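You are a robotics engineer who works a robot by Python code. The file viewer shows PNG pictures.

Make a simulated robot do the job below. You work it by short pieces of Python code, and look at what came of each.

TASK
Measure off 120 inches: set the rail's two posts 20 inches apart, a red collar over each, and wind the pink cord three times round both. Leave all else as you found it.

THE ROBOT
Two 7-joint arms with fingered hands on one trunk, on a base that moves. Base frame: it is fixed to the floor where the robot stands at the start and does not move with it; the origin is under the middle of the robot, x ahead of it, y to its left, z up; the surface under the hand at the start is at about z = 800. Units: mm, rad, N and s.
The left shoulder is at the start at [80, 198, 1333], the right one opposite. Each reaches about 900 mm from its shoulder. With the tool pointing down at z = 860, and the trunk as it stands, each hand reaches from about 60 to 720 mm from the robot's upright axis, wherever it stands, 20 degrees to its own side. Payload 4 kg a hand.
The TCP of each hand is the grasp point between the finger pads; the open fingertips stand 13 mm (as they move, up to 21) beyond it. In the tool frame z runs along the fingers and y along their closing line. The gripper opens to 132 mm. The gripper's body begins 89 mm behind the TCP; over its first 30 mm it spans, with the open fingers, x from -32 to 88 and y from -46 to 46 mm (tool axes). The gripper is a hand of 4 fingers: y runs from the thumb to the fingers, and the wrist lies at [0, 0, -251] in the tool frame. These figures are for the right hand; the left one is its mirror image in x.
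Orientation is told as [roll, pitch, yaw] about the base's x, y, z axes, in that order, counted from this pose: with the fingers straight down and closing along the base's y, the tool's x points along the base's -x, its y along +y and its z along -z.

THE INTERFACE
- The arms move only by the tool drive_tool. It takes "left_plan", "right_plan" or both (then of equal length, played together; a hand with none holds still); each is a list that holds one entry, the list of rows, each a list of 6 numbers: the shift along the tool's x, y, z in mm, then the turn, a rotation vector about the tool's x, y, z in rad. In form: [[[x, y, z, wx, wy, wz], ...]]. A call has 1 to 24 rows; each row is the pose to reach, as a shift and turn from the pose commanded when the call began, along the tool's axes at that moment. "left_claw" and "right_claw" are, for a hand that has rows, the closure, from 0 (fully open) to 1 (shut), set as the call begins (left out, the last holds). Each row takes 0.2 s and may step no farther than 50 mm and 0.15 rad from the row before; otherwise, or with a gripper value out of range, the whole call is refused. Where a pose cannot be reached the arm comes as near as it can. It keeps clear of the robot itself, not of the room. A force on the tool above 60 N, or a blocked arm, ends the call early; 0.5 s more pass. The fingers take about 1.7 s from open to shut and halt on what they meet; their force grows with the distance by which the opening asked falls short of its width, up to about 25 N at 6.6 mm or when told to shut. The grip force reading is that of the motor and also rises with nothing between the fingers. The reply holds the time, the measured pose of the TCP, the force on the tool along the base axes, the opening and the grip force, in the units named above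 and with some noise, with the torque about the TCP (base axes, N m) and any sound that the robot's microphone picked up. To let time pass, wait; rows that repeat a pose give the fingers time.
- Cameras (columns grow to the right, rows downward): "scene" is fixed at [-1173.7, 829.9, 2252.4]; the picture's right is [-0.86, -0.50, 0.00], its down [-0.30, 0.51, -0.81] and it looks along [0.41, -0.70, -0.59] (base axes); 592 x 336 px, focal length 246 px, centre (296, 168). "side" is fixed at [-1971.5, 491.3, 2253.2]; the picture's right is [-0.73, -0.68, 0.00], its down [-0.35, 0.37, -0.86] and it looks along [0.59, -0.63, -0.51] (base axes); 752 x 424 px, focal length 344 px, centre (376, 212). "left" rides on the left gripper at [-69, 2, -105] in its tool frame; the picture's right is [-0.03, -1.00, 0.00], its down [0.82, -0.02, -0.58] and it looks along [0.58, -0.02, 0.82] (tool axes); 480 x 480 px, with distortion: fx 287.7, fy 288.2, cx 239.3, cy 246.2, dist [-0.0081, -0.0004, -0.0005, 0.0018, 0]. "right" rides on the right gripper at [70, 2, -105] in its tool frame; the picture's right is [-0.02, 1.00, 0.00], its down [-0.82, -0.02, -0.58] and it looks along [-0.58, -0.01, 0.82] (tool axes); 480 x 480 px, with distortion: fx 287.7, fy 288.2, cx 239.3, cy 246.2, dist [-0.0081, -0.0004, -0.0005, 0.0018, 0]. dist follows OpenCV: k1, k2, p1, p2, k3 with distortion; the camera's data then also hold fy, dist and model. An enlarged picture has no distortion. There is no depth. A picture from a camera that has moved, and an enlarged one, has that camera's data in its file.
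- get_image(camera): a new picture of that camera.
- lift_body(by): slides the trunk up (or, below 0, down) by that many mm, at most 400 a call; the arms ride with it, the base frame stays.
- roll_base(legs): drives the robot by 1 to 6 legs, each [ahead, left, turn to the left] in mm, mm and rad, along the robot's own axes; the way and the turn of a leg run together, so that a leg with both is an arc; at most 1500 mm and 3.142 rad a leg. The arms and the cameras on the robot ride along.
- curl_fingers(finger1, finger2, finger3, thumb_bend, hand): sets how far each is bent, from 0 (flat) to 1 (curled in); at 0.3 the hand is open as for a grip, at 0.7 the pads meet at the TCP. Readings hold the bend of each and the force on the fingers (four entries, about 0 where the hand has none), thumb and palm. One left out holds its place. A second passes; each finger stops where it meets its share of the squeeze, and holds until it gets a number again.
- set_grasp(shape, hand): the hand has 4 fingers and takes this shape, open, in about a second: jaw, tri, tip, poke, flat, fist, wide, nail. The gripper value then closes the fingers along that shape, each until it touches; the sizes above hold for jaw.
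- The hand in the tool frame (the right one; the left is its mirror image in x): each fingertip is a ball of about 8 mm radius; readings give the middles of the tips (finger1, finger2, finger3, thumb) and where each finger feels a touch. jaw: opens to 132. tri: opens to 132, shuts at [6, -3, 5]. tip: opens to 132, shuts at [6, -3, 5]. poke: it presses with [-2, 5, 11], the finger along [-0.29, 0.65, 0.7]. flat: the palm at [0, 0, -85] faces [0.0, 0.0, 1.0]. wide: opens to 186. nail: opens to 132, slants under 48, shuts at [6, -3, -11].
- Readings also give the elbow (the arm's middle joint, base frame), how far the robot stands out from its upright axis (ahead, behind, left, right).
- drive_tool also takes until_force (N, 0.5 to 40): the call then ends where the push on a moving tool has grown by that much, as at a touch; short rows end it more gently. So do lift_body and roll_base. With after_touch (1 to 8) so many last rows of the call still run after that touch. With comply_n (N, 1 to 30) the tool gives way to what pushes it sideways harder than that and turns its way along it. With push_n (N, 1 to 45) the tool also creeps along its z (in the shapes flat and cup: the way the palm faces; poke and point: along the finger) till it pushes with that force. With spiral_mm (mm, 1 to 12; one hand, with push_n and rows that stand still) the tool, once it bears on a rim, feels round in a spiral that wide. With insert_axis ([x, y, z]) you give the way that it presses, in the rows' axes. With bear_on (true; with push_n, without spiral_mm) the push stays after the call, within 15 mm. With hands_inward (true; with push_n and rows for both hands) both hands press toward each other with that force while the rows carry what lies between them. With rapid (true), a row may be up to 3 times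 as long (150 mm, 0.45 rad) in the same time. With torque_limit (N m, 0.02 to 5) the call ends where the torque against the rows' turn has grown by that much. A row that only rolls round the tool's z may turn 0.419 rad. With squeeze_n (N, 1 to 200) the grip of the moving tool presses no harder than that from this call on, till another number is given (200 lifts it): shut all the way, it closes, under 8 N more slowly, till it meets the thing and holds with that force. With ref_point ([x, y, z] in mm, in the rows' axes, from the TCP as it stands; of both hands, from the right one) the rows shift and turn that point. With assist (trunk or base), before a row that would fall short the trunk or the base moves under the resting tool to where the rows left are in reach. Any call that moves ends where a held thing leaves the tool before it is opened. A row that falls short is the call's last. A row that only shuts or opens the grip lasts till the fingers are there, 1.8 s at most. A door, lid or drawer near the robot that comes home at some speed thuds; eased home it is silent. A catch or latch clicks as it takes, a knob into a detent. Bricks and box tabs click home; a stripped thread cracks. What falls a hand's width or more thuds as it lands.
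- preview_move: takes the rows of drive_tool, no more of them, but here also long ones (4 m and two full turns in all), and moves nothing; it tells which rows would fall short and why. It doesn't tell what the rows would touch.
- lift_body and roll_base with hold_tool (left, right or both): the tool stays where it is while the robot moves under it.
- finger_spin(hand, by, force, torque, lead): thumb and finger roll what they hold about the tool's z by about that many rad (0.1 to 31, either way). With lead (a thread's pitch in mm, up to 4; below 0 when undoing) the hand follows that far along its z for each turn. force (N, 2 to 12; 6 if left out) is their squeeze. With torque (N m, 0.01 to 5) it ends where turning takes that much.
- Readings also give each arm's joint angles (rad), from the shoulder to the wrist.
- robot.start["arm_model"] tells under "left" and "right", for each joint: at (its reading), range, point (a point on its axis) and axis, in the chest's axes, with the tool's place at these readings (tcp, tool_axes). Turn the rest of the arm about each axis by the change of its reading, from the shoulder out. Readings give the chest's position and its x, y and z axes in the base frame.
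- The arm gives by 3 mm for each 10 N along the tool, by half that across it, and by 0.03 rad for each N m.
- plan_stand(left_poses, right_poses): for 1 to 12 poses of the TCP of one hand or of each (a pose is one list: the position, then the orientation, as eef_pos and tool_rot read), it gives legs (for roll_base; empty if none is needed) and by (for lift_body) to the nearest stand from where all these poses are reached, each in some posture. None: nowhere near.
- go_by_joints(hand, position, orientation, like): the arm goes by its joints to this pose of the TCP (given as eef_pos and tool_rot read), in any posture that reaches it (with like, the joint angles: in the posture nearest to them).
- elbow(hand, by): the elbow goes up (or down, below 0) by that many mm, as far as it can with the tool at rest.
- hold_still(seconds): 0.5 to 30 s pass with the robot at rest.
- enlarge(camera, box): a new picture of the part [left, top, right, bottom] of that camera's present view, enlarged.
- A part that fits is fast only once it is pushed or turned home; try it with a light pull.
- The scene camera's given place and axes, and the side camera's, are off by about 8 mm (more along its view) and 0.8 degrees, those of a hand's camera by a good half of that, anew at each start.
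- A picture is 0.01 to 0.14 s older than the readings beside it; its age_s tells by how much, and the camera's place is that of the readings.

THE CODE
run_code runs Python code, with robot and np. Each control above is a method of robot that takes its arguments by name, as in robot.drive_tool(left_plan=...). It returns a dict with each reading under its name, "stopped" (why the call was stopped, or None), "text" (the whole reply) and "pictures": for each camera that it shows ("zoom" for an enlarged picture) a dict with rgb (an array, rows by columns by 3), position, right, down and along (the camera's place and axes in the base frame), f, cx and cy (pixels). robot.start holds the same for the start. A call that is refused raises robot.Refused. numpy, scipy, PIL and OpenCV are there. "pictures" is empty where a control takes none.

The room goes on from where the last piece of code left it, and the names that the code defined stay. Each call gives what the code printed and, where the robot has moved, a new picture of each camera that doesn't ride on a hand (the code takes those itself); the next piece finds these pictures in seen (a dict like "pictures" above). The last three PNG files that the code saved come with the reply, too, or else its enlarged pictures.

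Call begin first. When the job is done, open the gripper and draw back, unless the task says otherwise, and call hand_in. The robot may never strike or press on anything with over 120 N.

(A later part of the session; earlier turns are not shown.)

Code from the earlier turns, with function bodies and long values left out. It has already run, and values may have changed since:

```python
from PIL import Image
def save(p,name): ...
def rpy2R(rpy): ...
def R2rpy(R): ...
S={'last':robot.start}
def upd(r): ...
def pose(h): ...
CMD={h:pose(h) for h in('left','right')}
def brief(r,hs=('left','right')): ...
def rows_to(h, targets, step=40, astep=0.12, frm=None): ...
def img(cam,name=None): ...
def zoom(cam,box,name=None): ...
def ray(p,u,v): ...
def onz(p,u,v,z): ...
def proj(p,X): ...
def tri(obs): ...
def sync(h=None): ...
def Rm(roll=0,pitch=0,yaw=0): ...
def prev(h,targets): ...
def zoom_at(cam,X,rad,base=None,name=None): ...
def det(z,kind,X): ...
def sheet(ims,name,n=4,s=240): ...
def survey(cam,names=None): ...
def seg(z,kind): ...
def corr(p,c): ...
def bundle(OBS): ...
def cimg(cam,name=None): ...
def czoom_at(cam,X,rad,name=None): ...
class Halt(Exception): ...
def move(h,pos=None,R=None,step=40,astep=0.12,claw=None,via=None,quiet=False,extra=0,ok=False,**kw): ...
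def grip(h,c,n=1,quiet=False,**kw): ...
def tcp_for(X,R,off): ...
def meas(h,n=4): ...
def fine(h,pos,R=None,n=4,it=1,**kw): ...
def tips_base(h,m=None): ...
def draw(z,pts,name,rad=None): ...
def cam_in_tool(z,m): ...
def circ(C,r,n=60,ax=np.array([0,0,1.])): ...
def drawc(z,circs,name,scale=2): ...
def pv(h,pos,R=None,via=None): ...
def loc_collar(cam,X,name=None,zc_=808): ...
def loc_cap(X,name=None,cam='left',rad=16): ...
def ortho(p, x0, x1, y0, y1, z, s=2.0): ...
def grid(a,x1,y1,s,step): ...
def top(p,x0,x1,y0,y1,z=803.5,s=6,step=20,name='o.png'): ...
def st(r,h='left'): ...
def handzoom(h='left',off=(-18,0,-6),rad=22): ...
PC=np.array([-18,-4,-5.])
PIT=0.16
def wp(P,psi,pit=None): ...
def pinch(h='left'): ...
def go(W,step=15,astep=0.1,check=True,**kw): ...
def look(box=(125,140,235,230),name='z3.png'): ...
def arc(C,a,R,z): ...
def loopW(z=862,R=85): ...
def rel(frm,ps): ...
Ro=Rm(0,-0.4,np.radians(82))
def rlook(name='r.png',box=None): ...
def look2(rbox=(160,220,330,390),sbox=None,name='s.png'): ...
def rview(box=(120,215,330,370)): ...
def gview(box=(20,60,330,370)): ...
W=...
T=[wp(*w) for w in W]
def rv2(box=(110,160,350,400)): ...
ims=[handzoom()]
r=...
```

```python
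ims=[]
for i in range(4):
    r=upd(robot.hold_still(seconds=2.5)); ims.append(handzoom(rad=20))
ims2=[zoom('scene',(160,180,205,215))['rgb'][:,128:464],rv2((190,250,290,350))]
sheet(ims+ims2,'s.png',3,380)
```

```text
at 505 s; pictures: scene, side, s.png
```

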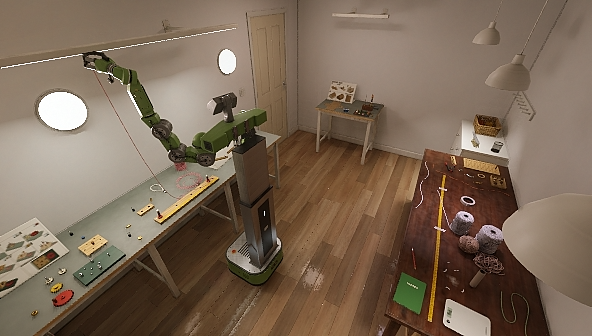

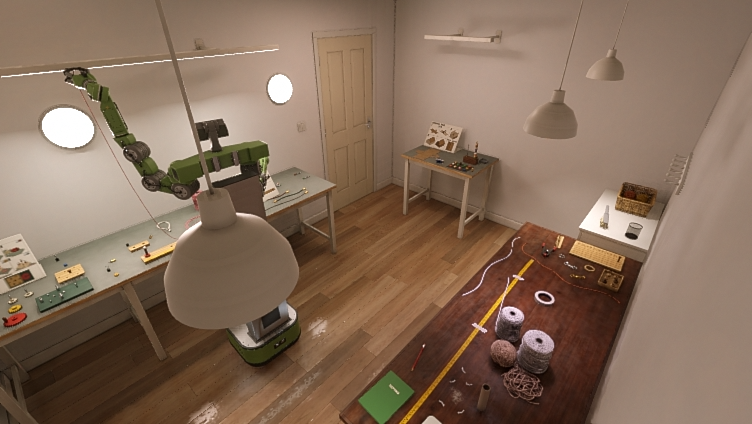

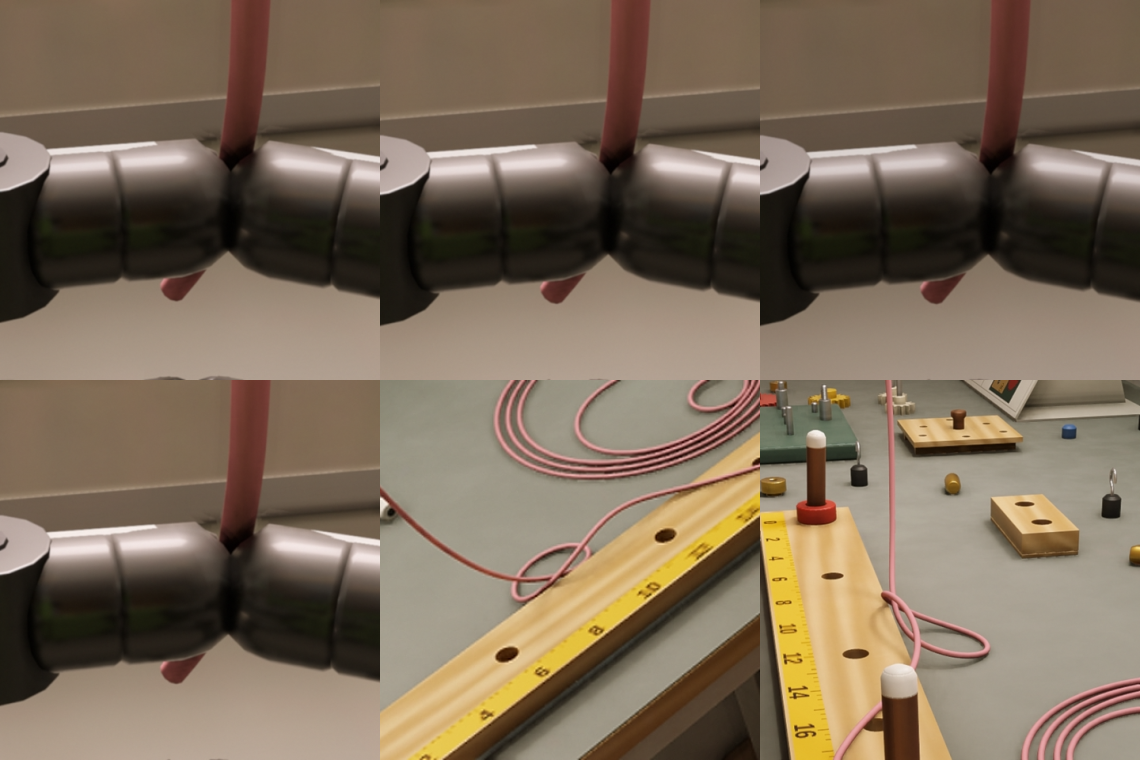

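```python
ims=[]
for psi in (-140,-110):
    r=go([([440,200,1940],psi,1.9)],step=25,astep=0.1); ims.append(handzoom(rad=20))
r=upd(robot.hold_still(seconds=4)); ims.append(handzoom(rad=20))
r=go([([440,200,1940],-180,1.9)],step=25,astep=0.1); ims.append(handzoom(rad=20))
r=upd(robot.hold_still(seconds=4)); ims.append(handzoom(rad=20))
ims.append(rv2((190,250,290,350)))
sheet(ims,'s.png',3,380)
```

```text
preview: every row is in reach
pinch [ 438.55   202.612 1941.332] F [0.01, 0.25, 0.0] [-0.1, -0.5, -0.4] gf 11.6 j [0.262, 1.689, 0.923, 0.48, -0.04, -1.412, -1.14]
preview: every row is in reach
pinch [ 439.874  202.812 1941.129] F [-0.14, 0.01, -0.12] [0.0, 0.1, 0.8] gf 11.2 j [0.005, 1.909, 0.522, 0.415, -0.941, -1.367, -0.874]
preview: every row is in reach
pinch [ 439.088  203.853 1939.14 ] F [-0.16, 0.11, 0.04] [0.3, -0.6, -0.2] gf 11.8 j [0.831, 1.737, 0.876, 0.37, 1.258, -1.34, -1.319]
at 521 s; pictures: scene, side, s.png
```

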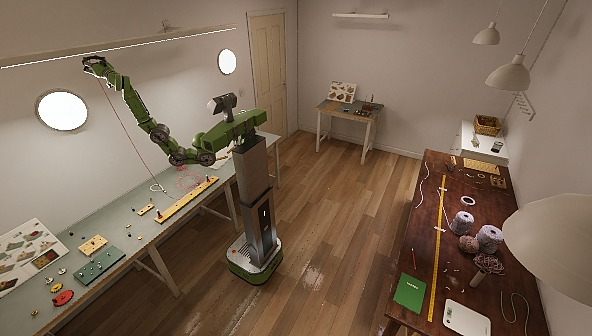

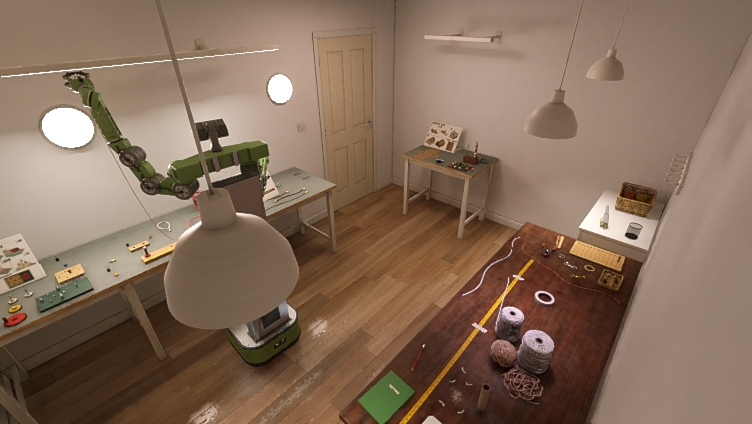

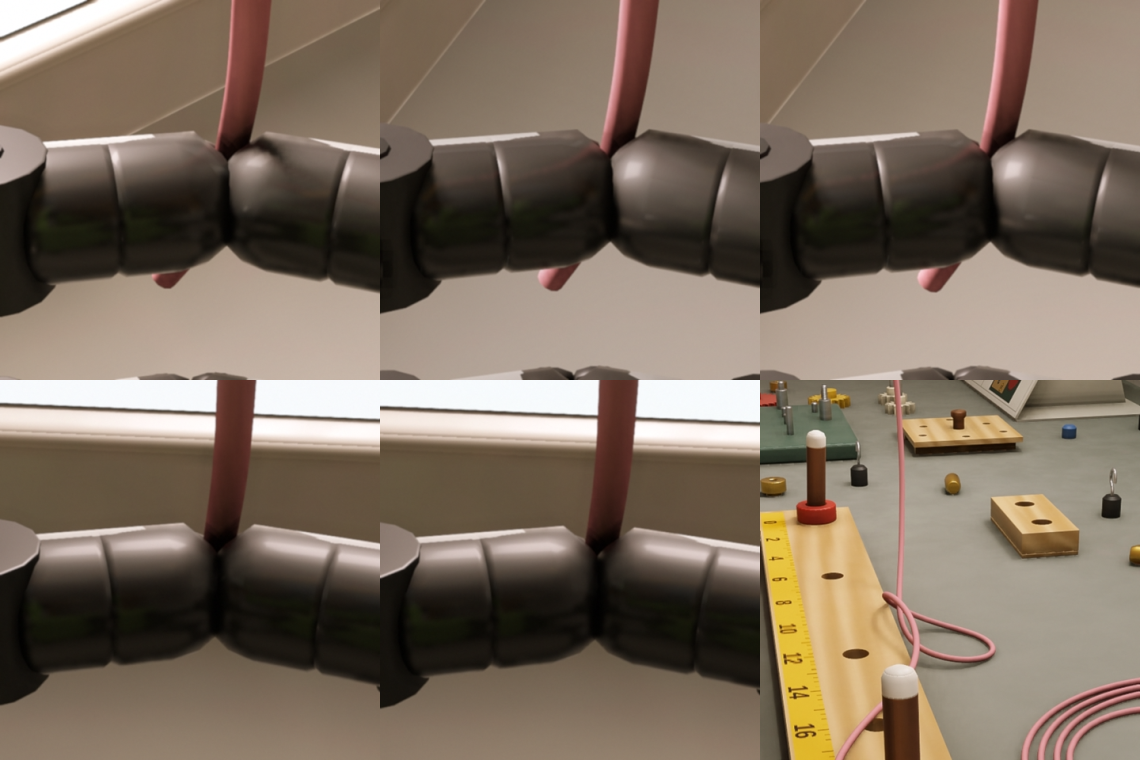

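```python
ps=seen['scene'];pd=seen['side']
P=pinch()
def fzoom(cam,X,h=12):
    p=seen[cam]; u,v=proj(p,X); z=zoom(cam,[u-h,v-h,u+h,v+h]); a=z['rgb']; H,Wd=a.shape[:2]
    return a[:,(Wd-H)//2:(Wd+H)//2].copy()
sheet([fzoom('scene',P,18),fzoom('side',P,18)],'s.png',2,480)
print(S['last']['left_fingertips'])
```

```text
[[-19.1, 3.0, -9.6], [18.3, 5.0, -8.6], [17.8, -4.5, -8.7], [-18.9, -10.4, -10.7]]
at 521 s; pictures: s.png
```

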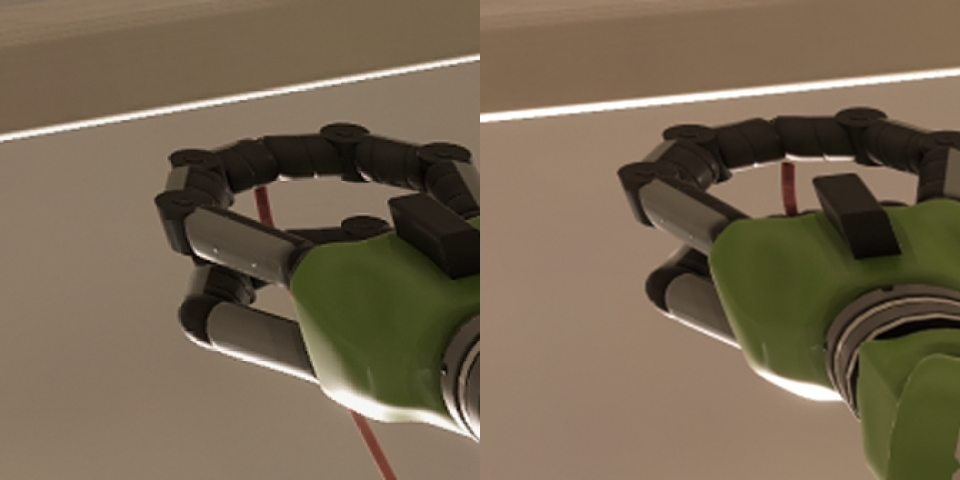

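```python
ims=[]
for y in (280,350,420):
    r=go([([430,y,1945],-150,1.9)],step=15,astep=0.08); ims+= [rv2((170,240,310,380)),handzoom(rad=20)]
sheet(ims[0::2]+ims[1::2],'s.png',3,380)
```

```text
preview: every row is in reach
pinch [ 428.959  283.414 1945.256] F [0.51, 0.55, 0.04] [-1.2, 0.2, -0.3] gf 11.3 j [0.679, 1.756, 0.869, 0.386, 0.529, -1.312, -1.227]
preview: every row is in reach
pinch [ 428.359  353.614 1946.256] F [-0.11, 0.03, 0.27] [0.0, -0.3, 0.3] gf 11.4 j [0.838, 1.862, 0.677, 0.337, 0.674, -1.164, -1.351]
preview: every row is in reach
pinch [ 427.783  423.119 1945.956] F [0.16, 0.09, -0.03] [0.1, 0.4, 0.5] gf 11.7 j [0.956, 2.101, 0.316, 0.274, 0.82, -0.983, -1.557]
at 527 s; pictures: scene, side, s.png
```

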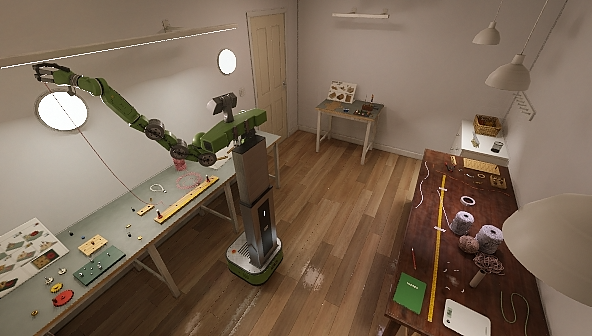

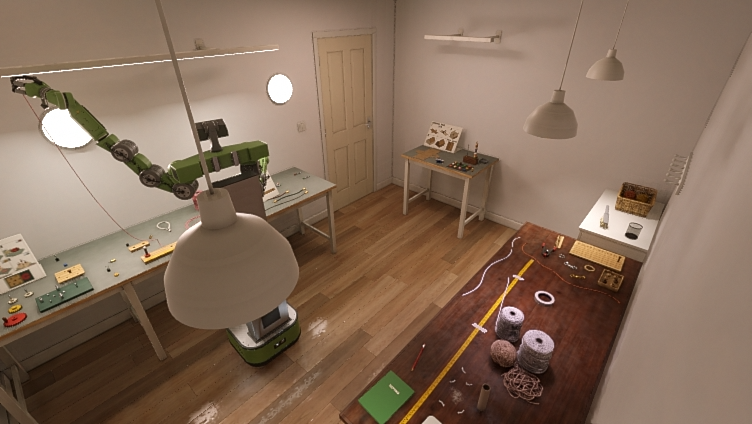

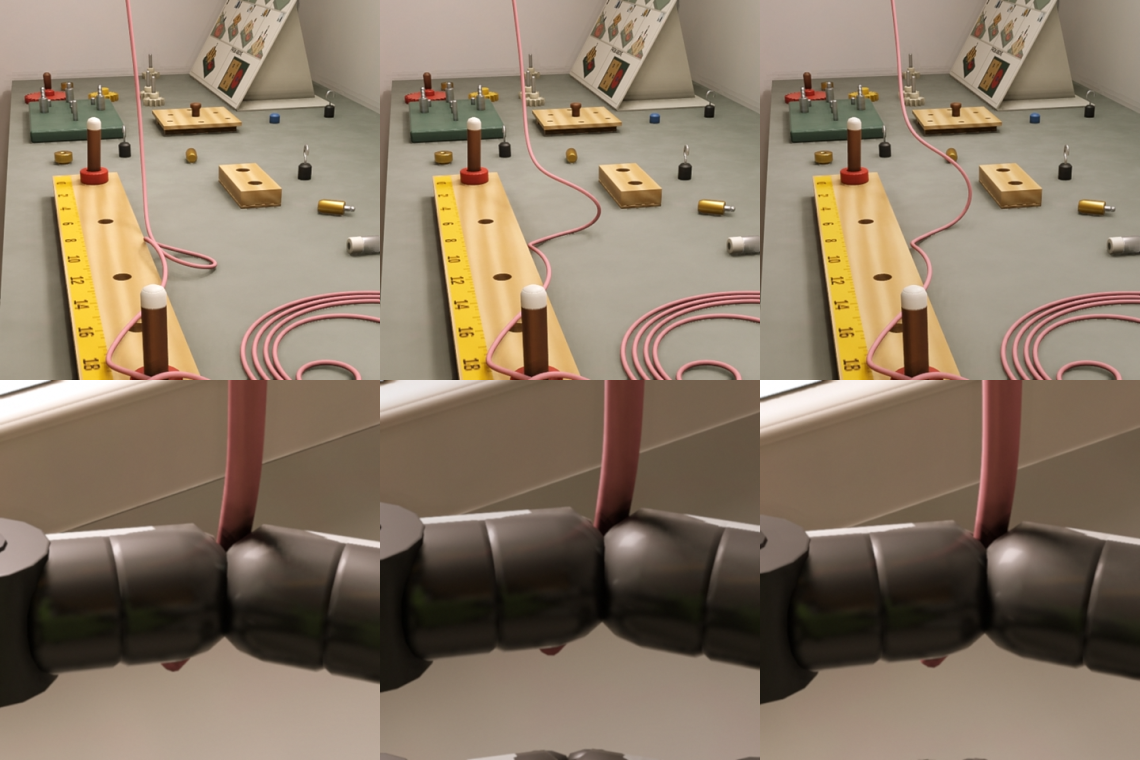

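```python
W=[([490,200,1900],-170,1.85),([530,30,1700],-180,1.6),([540,0,1450],-180,1.5),([540,0,1250],-180,1.1),([535,20,1080],-180,0.6),([530,40,990],-180,0.2)]
ims=[]
for Wk in [W[:2],W[2:3],W[3:4],W[4:]]:
    r=go(Wk,step=22,astep=0.09); ims.append(rv2((110,200,320,400)))
sheet(ims,'s.png',2,480)
Image.fromarray(handzoom()).save('h.png')
```

```text
preview: every row is in reach
pinch [ 530.006   32.966 1700.76 ] F [0.13, 0.15, 0.18] [-0.7, 0.3, -0.4] gf 11.4 j [0.182, 0.829, 1.463, 0.757, 0.717, -1.742, -1.049]
preview: every row is in reach
pinch [ 539.761    3.758 1450.704] F [-0.24, 0.12, -0.23] [-0.6, 0.3, -0.2] gf 11.1 j [0.079, -0.026, 1.382, 1.452, 0.539, -1.555, -1.141]
preview: every row is in reach
pinch [ 539.394    2.633 1251.323] F [-0.11, -0.27, 0.01] [-0.1, 0.5, -0.3] gf 11.3 j [0.066, -0.269, 1.299, 1.45, 0.553, -1.644, -1.121]
preview: every row is in reach
pinch [530.378  41.072 988.983] F [0.06, 0.12, -0.4] [-0.8, 0.2, -0.1] gf 11.3 j [0.122, 0.208, 1.009, 0.627, 0.695, -2.009, -1.023]
at 546 s; pictures: scene, side, s.png, h.png
```

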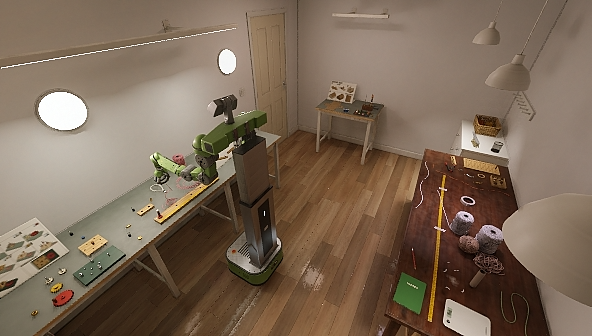

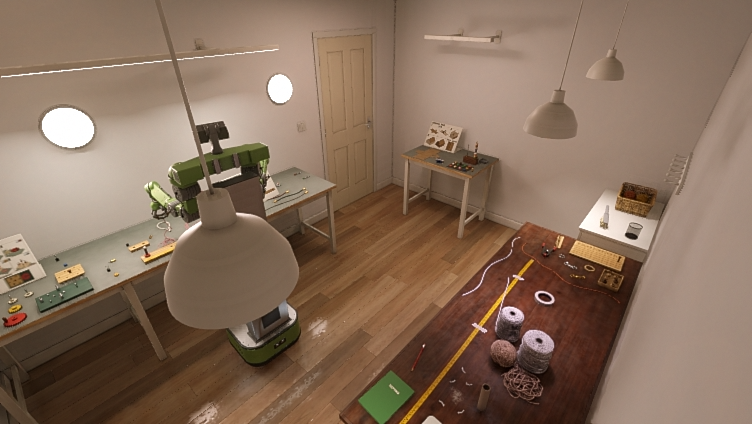

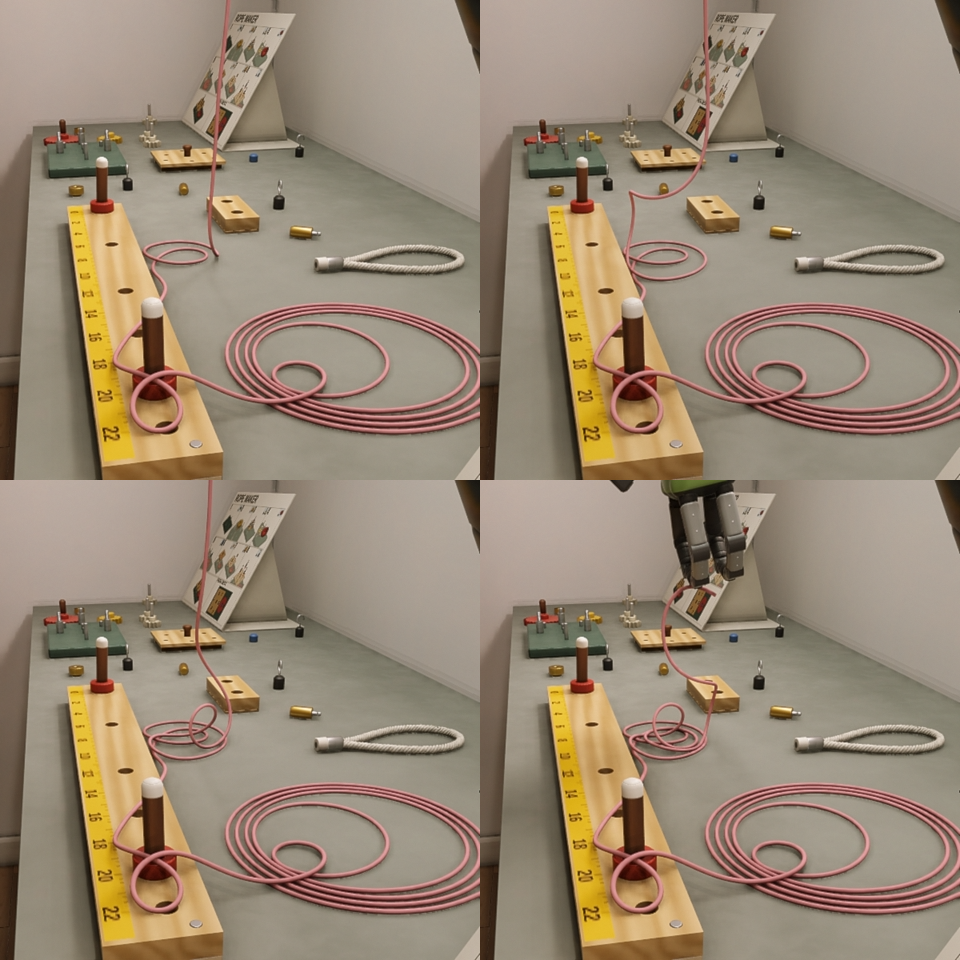

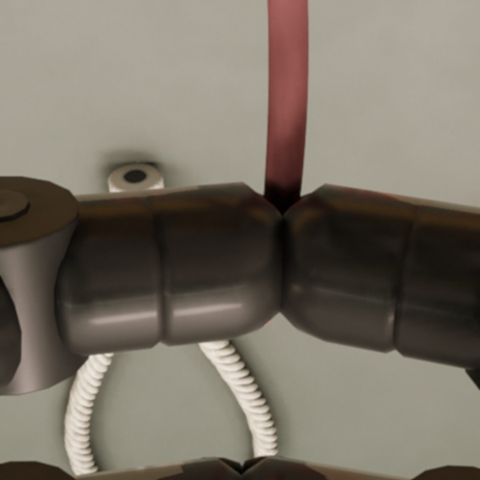

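```python
r=move('right',[380,-600,1060],Rm(0,-0.45,np.radians(82)),quiet=True)
r=go([([490,50,1060],-180,0.16)])
r=upd(robot.lift_body(by=-95)); r=upd(robot.roll_base(legs=[[55,0,0]])); sync(); print(r['chest position'],pinch()); brief(r)
r=move('right',[400,-590,965],Ro,quiet=True)
ims=[]
for Wk in [[([545,50,960],-120),([545,50,960],-60)],[([550,60,950],25)]]:
    r=go(Wk,step=22,astep=0.09); ims.append(rv2((110,200,320,400)))
sheet(ims,'s.png',2,480)
z=zoom('scene',(145,175,205,220),'z3.png')
```

```text
preview: every row is in reach
pinch [ 489.552   50.982 1062.375] F [-0.1, 0.2, -0.17] [-0.1, -0.8, 0.1] gf 11.2 j [0.15, 0.084, 1.311, 0.597, 0.878, -2.314, -0.862]
[-26.8, -220.5, 1285.6] [546.956  50.682 963.312]
t 552.3 stopped None
  left pos [565.5, 46.6, 961.2] rot [0.003, 0.157, 3.138] F [0.0, -0.6, 0.5] T [-0.02, -0.02, -0.01] w 0.0 gf 11.1
  right pos [437.7, -599.6, 966.0] rot [-0.003, -0.453, 1.435] F [-0.6, -0.3, -0.3] T [0.02, -0.03, -0.02] w 131.9 gf 0.0
['right hand out of reach, approached as far as the arm can: row 1 (row 1: joint 3, 6 at its end (1 is at the shoulder); short by 8.0 mm and 0.017 rad)']
STOP None
t 553.1 stopped None
  right pos [404.1, -590.1, 966.1] rot [-0.008, -0.409, 1.436] F [-0.5, 0.5, 0.3] T [0.0, 0.0, -0.03] w 131.9 gf 0.0
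Traceback (most recent call last):
  File "code92", line 5, in <module>
    r=move('right',[400,-590,965],Ro,quiet=True)
  File "code14", line 19, in move
    if bad and not ok: raise Halt(r['stopped'])
                       ^^^^^^^^^^^^^^^^^^^^^^^^
Halt: None
at 553 s; pictures: scene, side
```

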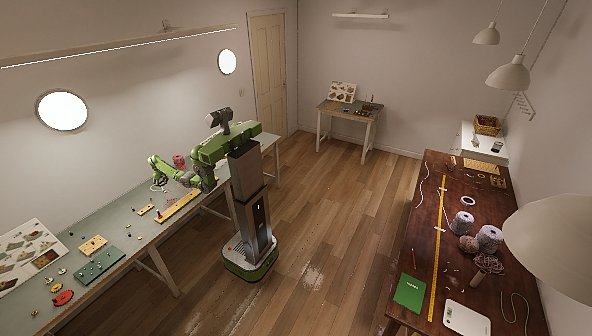

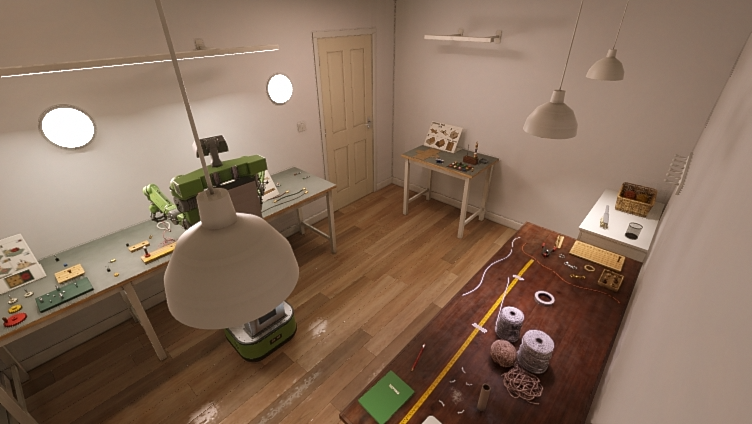

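```python
ims=[]
for Wk in [[([548,50,940],-120),([548,50,930],-60)],[([552,60,925],25)]]:
    r=go(Wk,step=22,astep=0.09); ims.append(rv2((110,200,320,400)))
sheet(ims,'s.png',2,480)
z=zoom('scene',(145,175,205,220),'z3.png')
```

```text
preview: every row is in reach
pinch [545.916  51.327 932.336] F [0.52, -0.24, -0.18] [-0.3, 1.3, 0.4] gf 11.4 j [0.115, 0.232, 1.299, 0.258, 0.723, -2.342, 1.241]
preview: every row is in reach
pinch [550.498  61.363 927.454] F [-0.22, -0.37, -0.15] [-0.1, 0.2, 0.4] gf 11.0 j [0.185, 0.312, 1.255, 0.18, 0.981, -2.436, 2.773]
at 563 s; pictures: scene, side, s.png, z3.png
```

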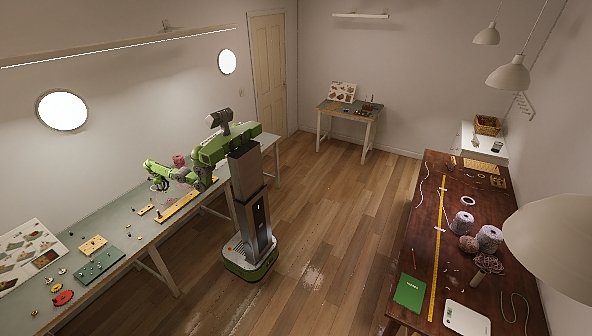

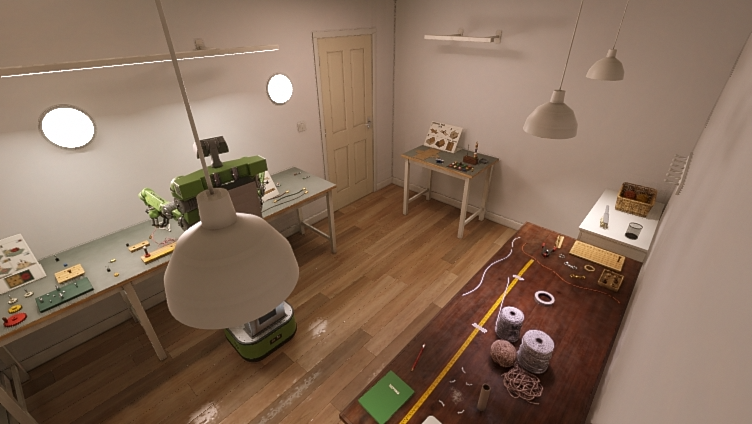

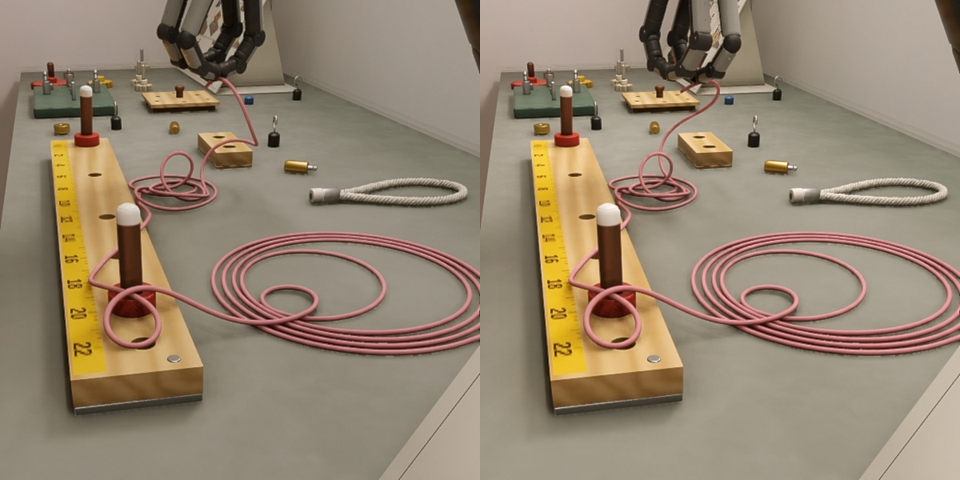

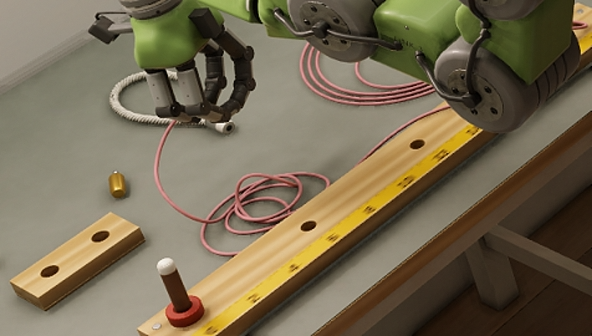

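```python
r=go([([580,60,860],30),([585,55,818],30)],step=12)
r=go([([585,55,806],30)],step=2,check=False,until_force=2.5,ok=True)
r=grip('left',0.88,n=4,squeeze_n=200)
a=handzoom(rad=45)
r=move('left',CMD['left'][0]+[0,0,25],step=6,quiet=True)
r=move('left',CMD['left'][0]+[0,0,75],step=20,claw=0.3,quiet=True,extra=2)
b=rv2((110,200,320,400)); p=cimg('left'); sheet([a,b,p['rgb']],'s.png',3,400)
z=zoom('scene',(145,175,205,220),'z3.png')
```

```text
preview: every row is in reach
pinch [584.577  55.936 819.442] F [0.06, -0.17, 0.05] [-0.3, -0.4, 0.5] gf 11.6 j [0.168, 0.538, 0.733, 0.244, 0.742, -2.044, 2.616]
pinch [584.577  55.936 808.642] F [0.16, 0.36, -0.2] [0.1, 1.2, 0.5] gf 11.0 j [0.168, 0.55, 0.691, 0.248, 0.723, -2.007, 2.595]
0.88 w 15.2 gf 0.1 tips [[-18.4, 16.0, -10.4], [17.6, 15.5, -10.5], [18.4, -15.5, -10.7], [-17.8, -16.3, -10.7]] ff [0.0, 0.1, 0.0, 0.0, 0.1, 0.0] F [0.9, 0.1, -0.2] None
at 572 s; pictures: scene, side, s.png, z3.png
```

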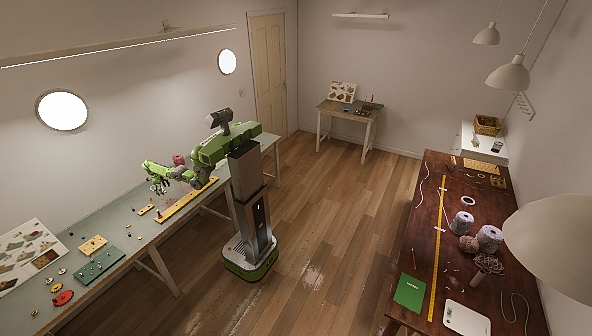

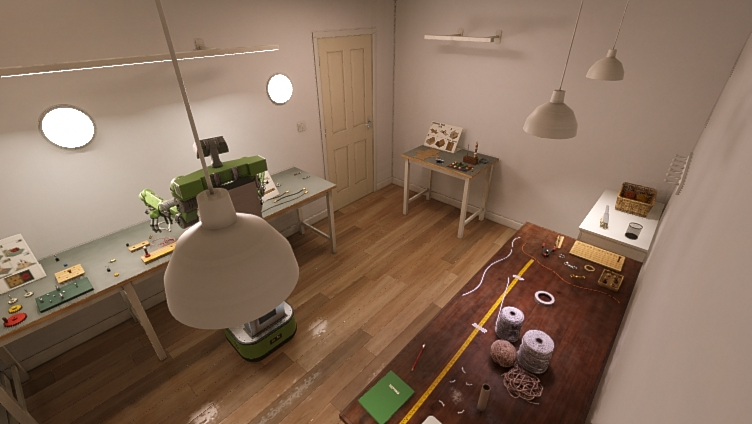

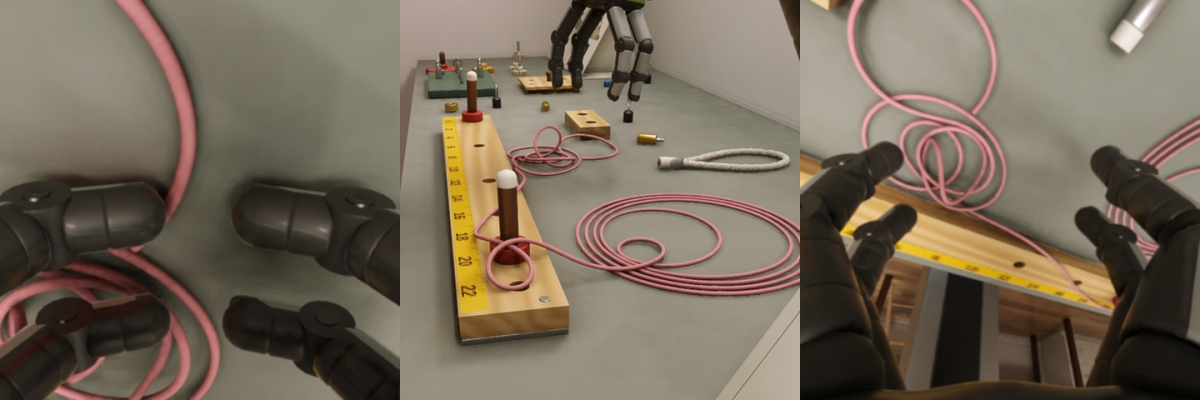

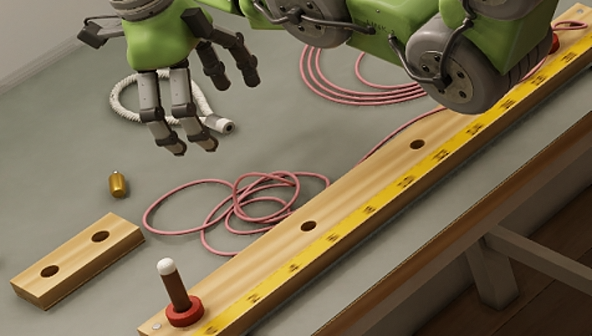

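```python
def yaw_to(P,psis,pit=PIT,**kw):
    T=[wp(P,a,pit) for a in psis]
    return move('left',T[-1][0],T[-1][1],via=T[:-1],astep=0.14,quiet=True,**kw)
r=move('left',[560,80,920],Rm(0,-0.45,0),extra=2,quiet=True)
zk=czoom_at('left',[560,80,803],110)
a=top(zk,440,680,-40,200,s=3.5)
```

```text
at 574 s; pictures: scene, side, o.png
```

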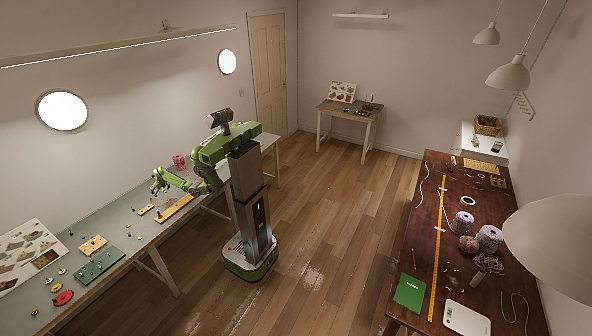

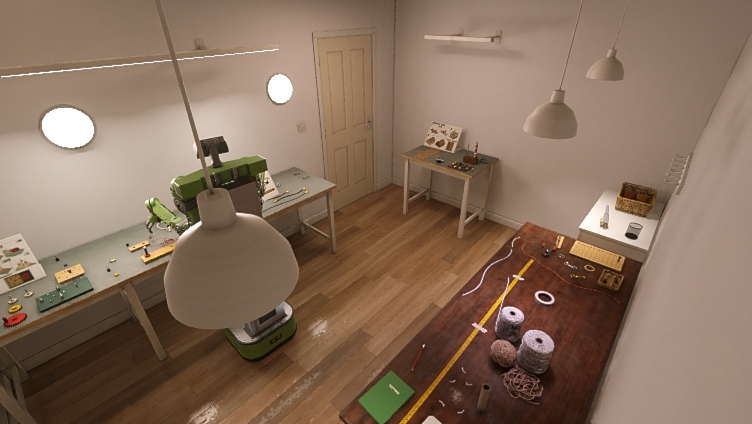

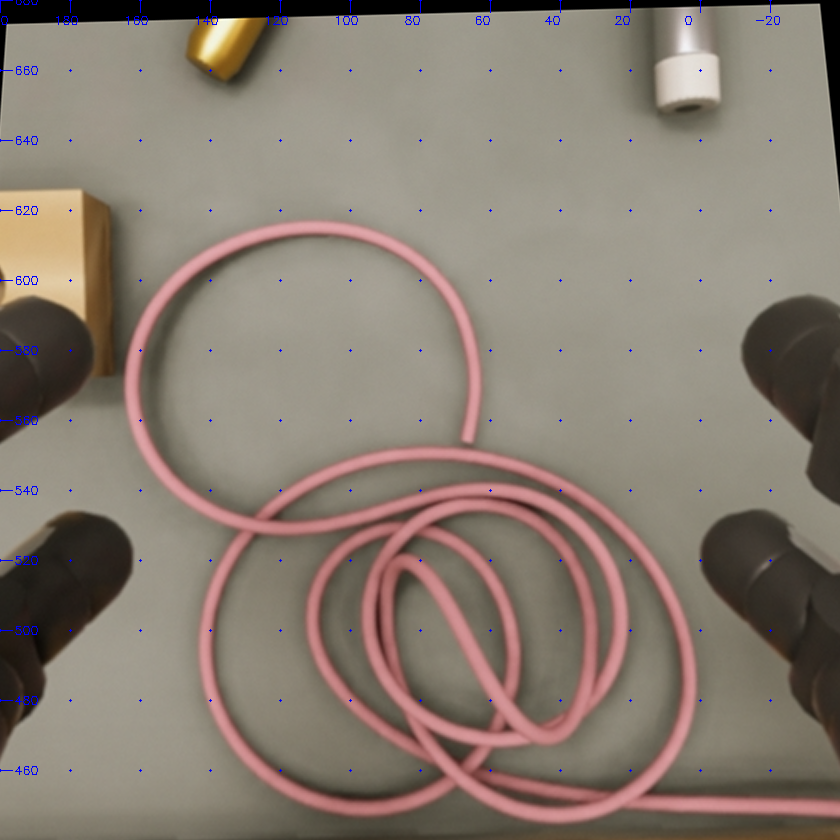

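```python
def pick(G,psi,via_psis=(),open_=0.88,push=6,name='s.png',hz=900):
    G=np.array([G[0],G[1],805.]); off=np.array([-18.4,0,-5.])
    def T(z,a=psi): 
        R=Rm(0,PIT,np.radians(a)); return (np.array([G[0],G[1],z])-R@off,R)
    vias=[T(hz,a) for a in via_psis]+[T(hz)]
    assert pv('left',*T(801),via=vias)
    move('left',*vias[-1],via=vias[:-1],claw=open_,astep=0.14,quiet=True)
    move('left',*T(822),step=15,quiet=True)
    r=move('left',*T(809),step=4,quiet=True,extra=1); a=handzoom(rad=40)
    r=upd(robot.drive_tool(left_plan=[[[0]*6]*14],push_n=push)); st(r)
    r=upd(robot.drive_tool(left_plan=[[[0]*6]*13],push_n=push,left_claw=1.0,squeeze_n=5)); st(r); b=handzoom(rad=40)
    r=upd(robot.drive_tool(left_plan=[[[0,0,-3*i,0,0,0] for i in range(1,7)]])); sync('left')
    r=move('left',CMD['left'][0]+[0,0,20],step=5,quiet=True)
    for sq in (12,200): r=grip('left',1.0,n=5,squeeze_n=sq,quiet=True)
    st(r); print(r['left_joint angles'])
    tp=np.array(r['left_fingertips']); PC[1]=(tp[0,1]+tp[3,1])/2
    c=handzoom(rad=40); sheet([a,b,c],name,3,400)
pick((608,83),-283,via_psis=(-20,-110,-200))
z=zoom('scene',(145,175,205,220),'z3.png')
```

```text
preview: every row is in reach
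t 589.0 None pos [602.9, 64.1, 800.0] F [-1.3, 1.0, 6.3] [-0.32, 0.12, 4.09] w 16.1 gf 0.1 ff [3.4, 0.1, 0.0, 0.0, 3.0, 0.0] tips [-17.2, 16.3, -11.4] [-17.2, -15.7, -10.9]
t 592.0 None pos [603.9, 62.6, 799.6] F [0.5, -0.9, 5.5] [-0.25, -0.26, 6.1] w 0.0 gf 5.3 ff [1.7, 0.0, 0.0, 0.0, 4.1, 0.1] tips [-18.2, 6.0, -10.7] [-17.7, -6.4, -11.0]
t 596.9 None pos [603.2, 65.7, 834.8] F [-0.3, 1.0, -0.2] [-0.23, -0.29, 0.24] w 0.0 gf 10.9 ff [0.0, 0.0, 0.0, 0.0, 0.0, 0.0] tips [-17.9, 6.0, -9.7] [-17.9, -7.2, -9.9]
[0.225, 0.749, 0.173, 0.75, 0.899, -2.162, -2.82]
at 597 s; pictures: scene, side, s.png, z3.png
```

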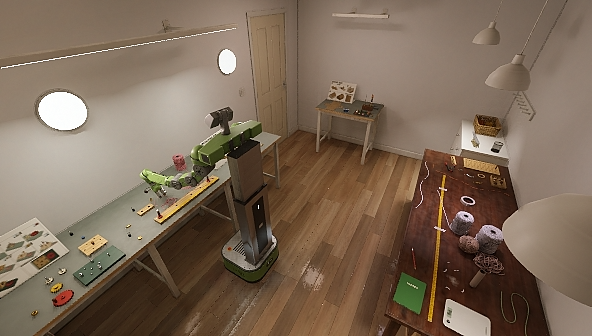

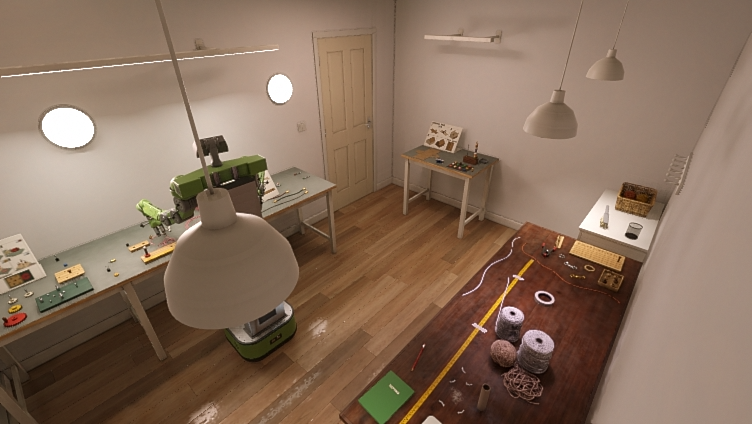

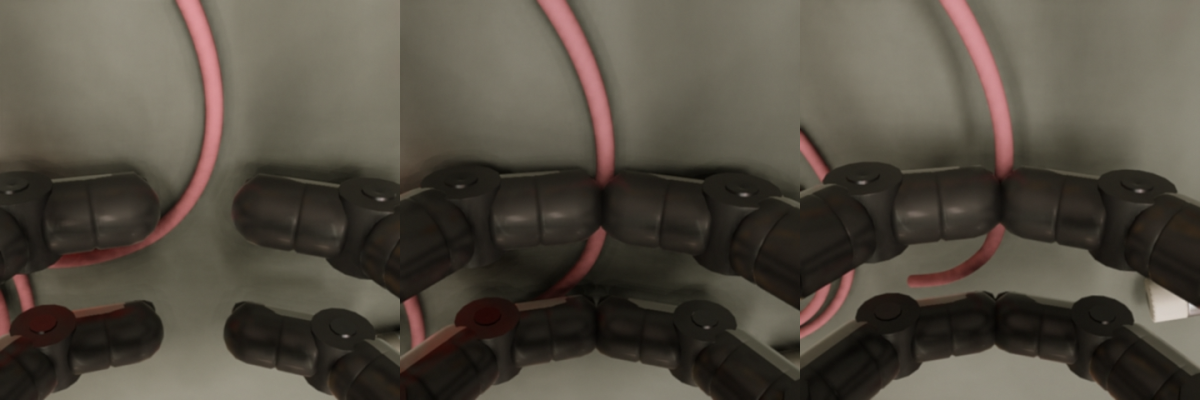

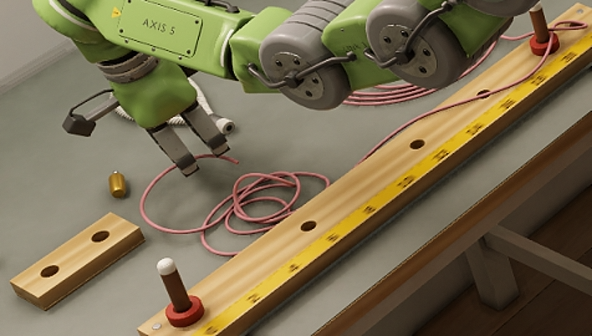

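```python
def twist_cycle(P=(590,70),psi0=-283,psi1=42):
    ims=[]
    go([([P[0]-20,P[1],935],psi0+15)],step=20)
    for a in ((-200,-140),(-80,-20),):
        go([([P[0]-20,P[1],935],x) for x in a],astep=0.12); ims.append(rv2((130,200,320,390)))
    go([([P[0],P[1],870],25),([P[0],P[1],820],psi1)],step=15,astep=0.1)
    go([([P[0],P[1],807],psi1)],step=3,check=False,until_force=2.5,ok=True)
    grip('left',0.88,n=4,quiet=True)
    move('left',CMD['left'][0]+[0,0,25],step=6,quiet=True)
    move('left',CMD['left'][0]+[0,0,60],step=20,claw=0.3,quiet=True)
    move('left',[560,80,920],Rm(0,-0.45,0),extra=2,quiet=True)
    zk=czoom_at('left',[560,80,803],110); sheet(ims,'s.png',2,400)
    top(zk,440,680,-40,200,s=3.5)
twist_cycle((600,70))
```

```text
preview: every row is in reach
pinch [579.873  71.276 935.37 ] F [-0.02, 0.04, 0.06] [-0.1, -0.3, 0.5] gf 11.4 j [0.215, 0.469, 0.679, 0.813, 1.244, -2.608, -2.183]
preview: every row is in reach
pinch [579.804  69.296 934.992] F [0.51, 0.23, -0.12] [0.1, 0.2, -0.5] gf 10.9 j [0.152, 0.316, 0.932, 0.703, 0.738, -2.274, -0.222]
preview: every row is in reach
pinch [579.385  68.599 933.986] F [-0.05, 0.0, 0.0] [-0.7, -0.4, 0.1] gf 10.9 j [0.155, 0.503, 1.028, 0.22, 0.841, -2.416, 1.977]
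preview: every row is in reach
pinch [600.531  68.337 818.784] F [0.36, -0.02, -0.19] [-0.1, -0.2, 0.2] gf 11.6 j [0.188, 0.665, 0.6, 0.209, 0.724, -1.953, 2.752]
pinch [601.031  69.737 806.584] F [0.11, -0.27, -0.05] [1.0, -0.1, 0.7] gf 11.2 j [0.188, 0.686, 0.543, 0.216, 0.702, -1.909, 2.728]
at 619 s; pictures: scene, side, s.png, o.png
```

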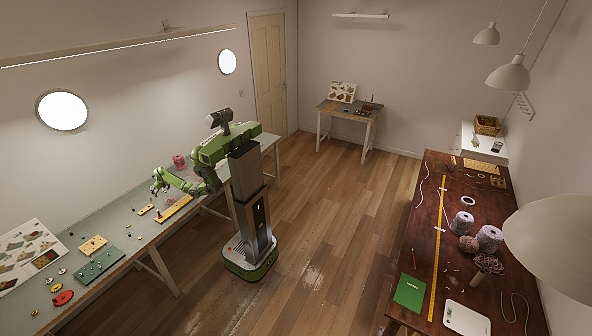

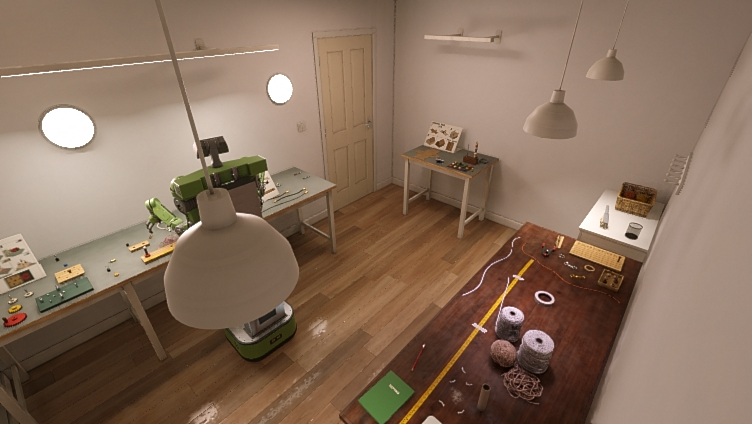

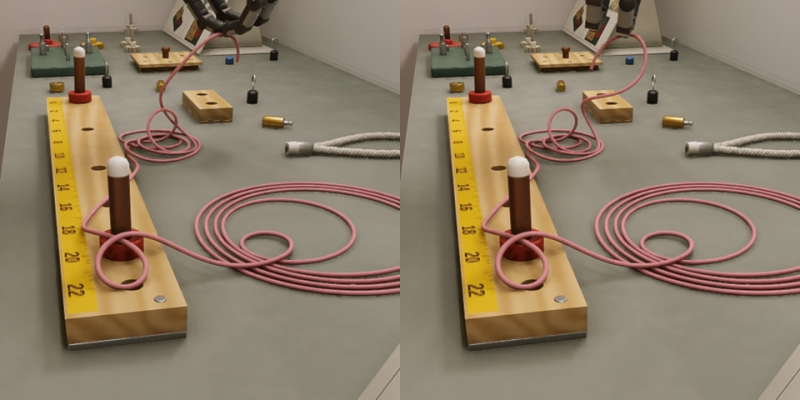

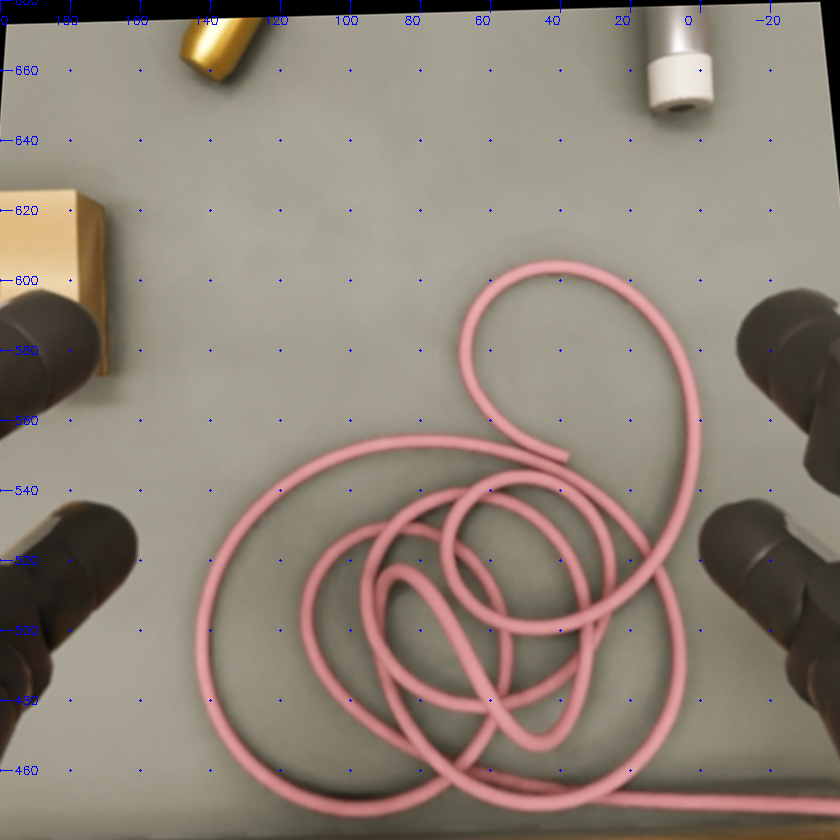

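```python
pick((603.5,44),-274,via_psis=(-20,-110,-200),name='s0.png')
twist_cycle((600,75),psi1=42)
```

```text
preview: every row is in reach
t 633.7 None pos [603.9, 23.9, 799.7] F [-0.9, 0.5, 5.9] [-0.1, 0.01, 4.91] w 15.7 gf 0.1 ff [2.6, 0.0, 0.0, 0.0, 3.4, 0.0] tips [-17.9, 16.4, -10.6] [-17.8, -16.0, -11.3]
t 636.5 None pos [603.6, 23.9, 799.5] F [0.3, -0.5, 5.9] [0.28, -0.56, 5.78] w 0.0 gf 4.7 ff [2.5, 0.1, 0.0, 0.1, 3.1, 0.0] tips [-18.9, 5.7, -10.4] [-17.7, -8.4, -11.2]
t 641.6 None pos [603.1, 26.6, 834.1] F [-0.6, 0.7, 0.3] [-0.09, -0.08, -0.05] w 0.0 gf 11.4 ff [0.0, 0.0, 0.0, 0.1, 0.0, 0.1] tips [-17.9, 4.9, -10.1] [-18.1, -7.1, -9.7]
[0.161, 0.668, 0.204, 0.853, 0.93, -2.19, -2.569]
preview: every row is in reach
pinch [580.061  74.488 933.69 ] F [0.03, -0.1, 0.41] [-0.3, -0.2, -0.8] gf 11.1 j [0.225, 0.496, 0.618, 0.859, 1.283, -2.651, -2.161]
preview: every row is in reach
pinch [578.964  75.323 935.604] F [-0.13, 0.34, 0.38] [-0.5, -0.3, -0.6] gf 11.1 j [0.162, 0.337, 0.873, 0.759, 0.766, -2.309, -0.215]
preview: every row is in reach
pinch [579.954  75.593 933.522] F [0.15, -0.14, 0.0] [-0.5, 0.9, -0.2] gf 11.2 j [0.166, 0.503, 1.014, 0.243, 0.845, -2.426, 1.965]
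preview: every row is in reach
pinch [600.728  74.509 819.792] F [0.16, 0.12, -0.47] [0.1, 0.0, 0.2] gf 10.9 j [0.199, 0.682, 0.569, 0.225, 0.73, -1.967, 2.747]
pinch [599.465  75.267 806.174] F [-0.45, 0.37, 0.05] [-0.4, -0.5, -0.7] gf 10.6 j [0.201, 0.703, 0.511, 0.232, 0.707, -1.922, 2.717]
at 663 s; pictures: scene, side, s0.png, s.png, o.png
```

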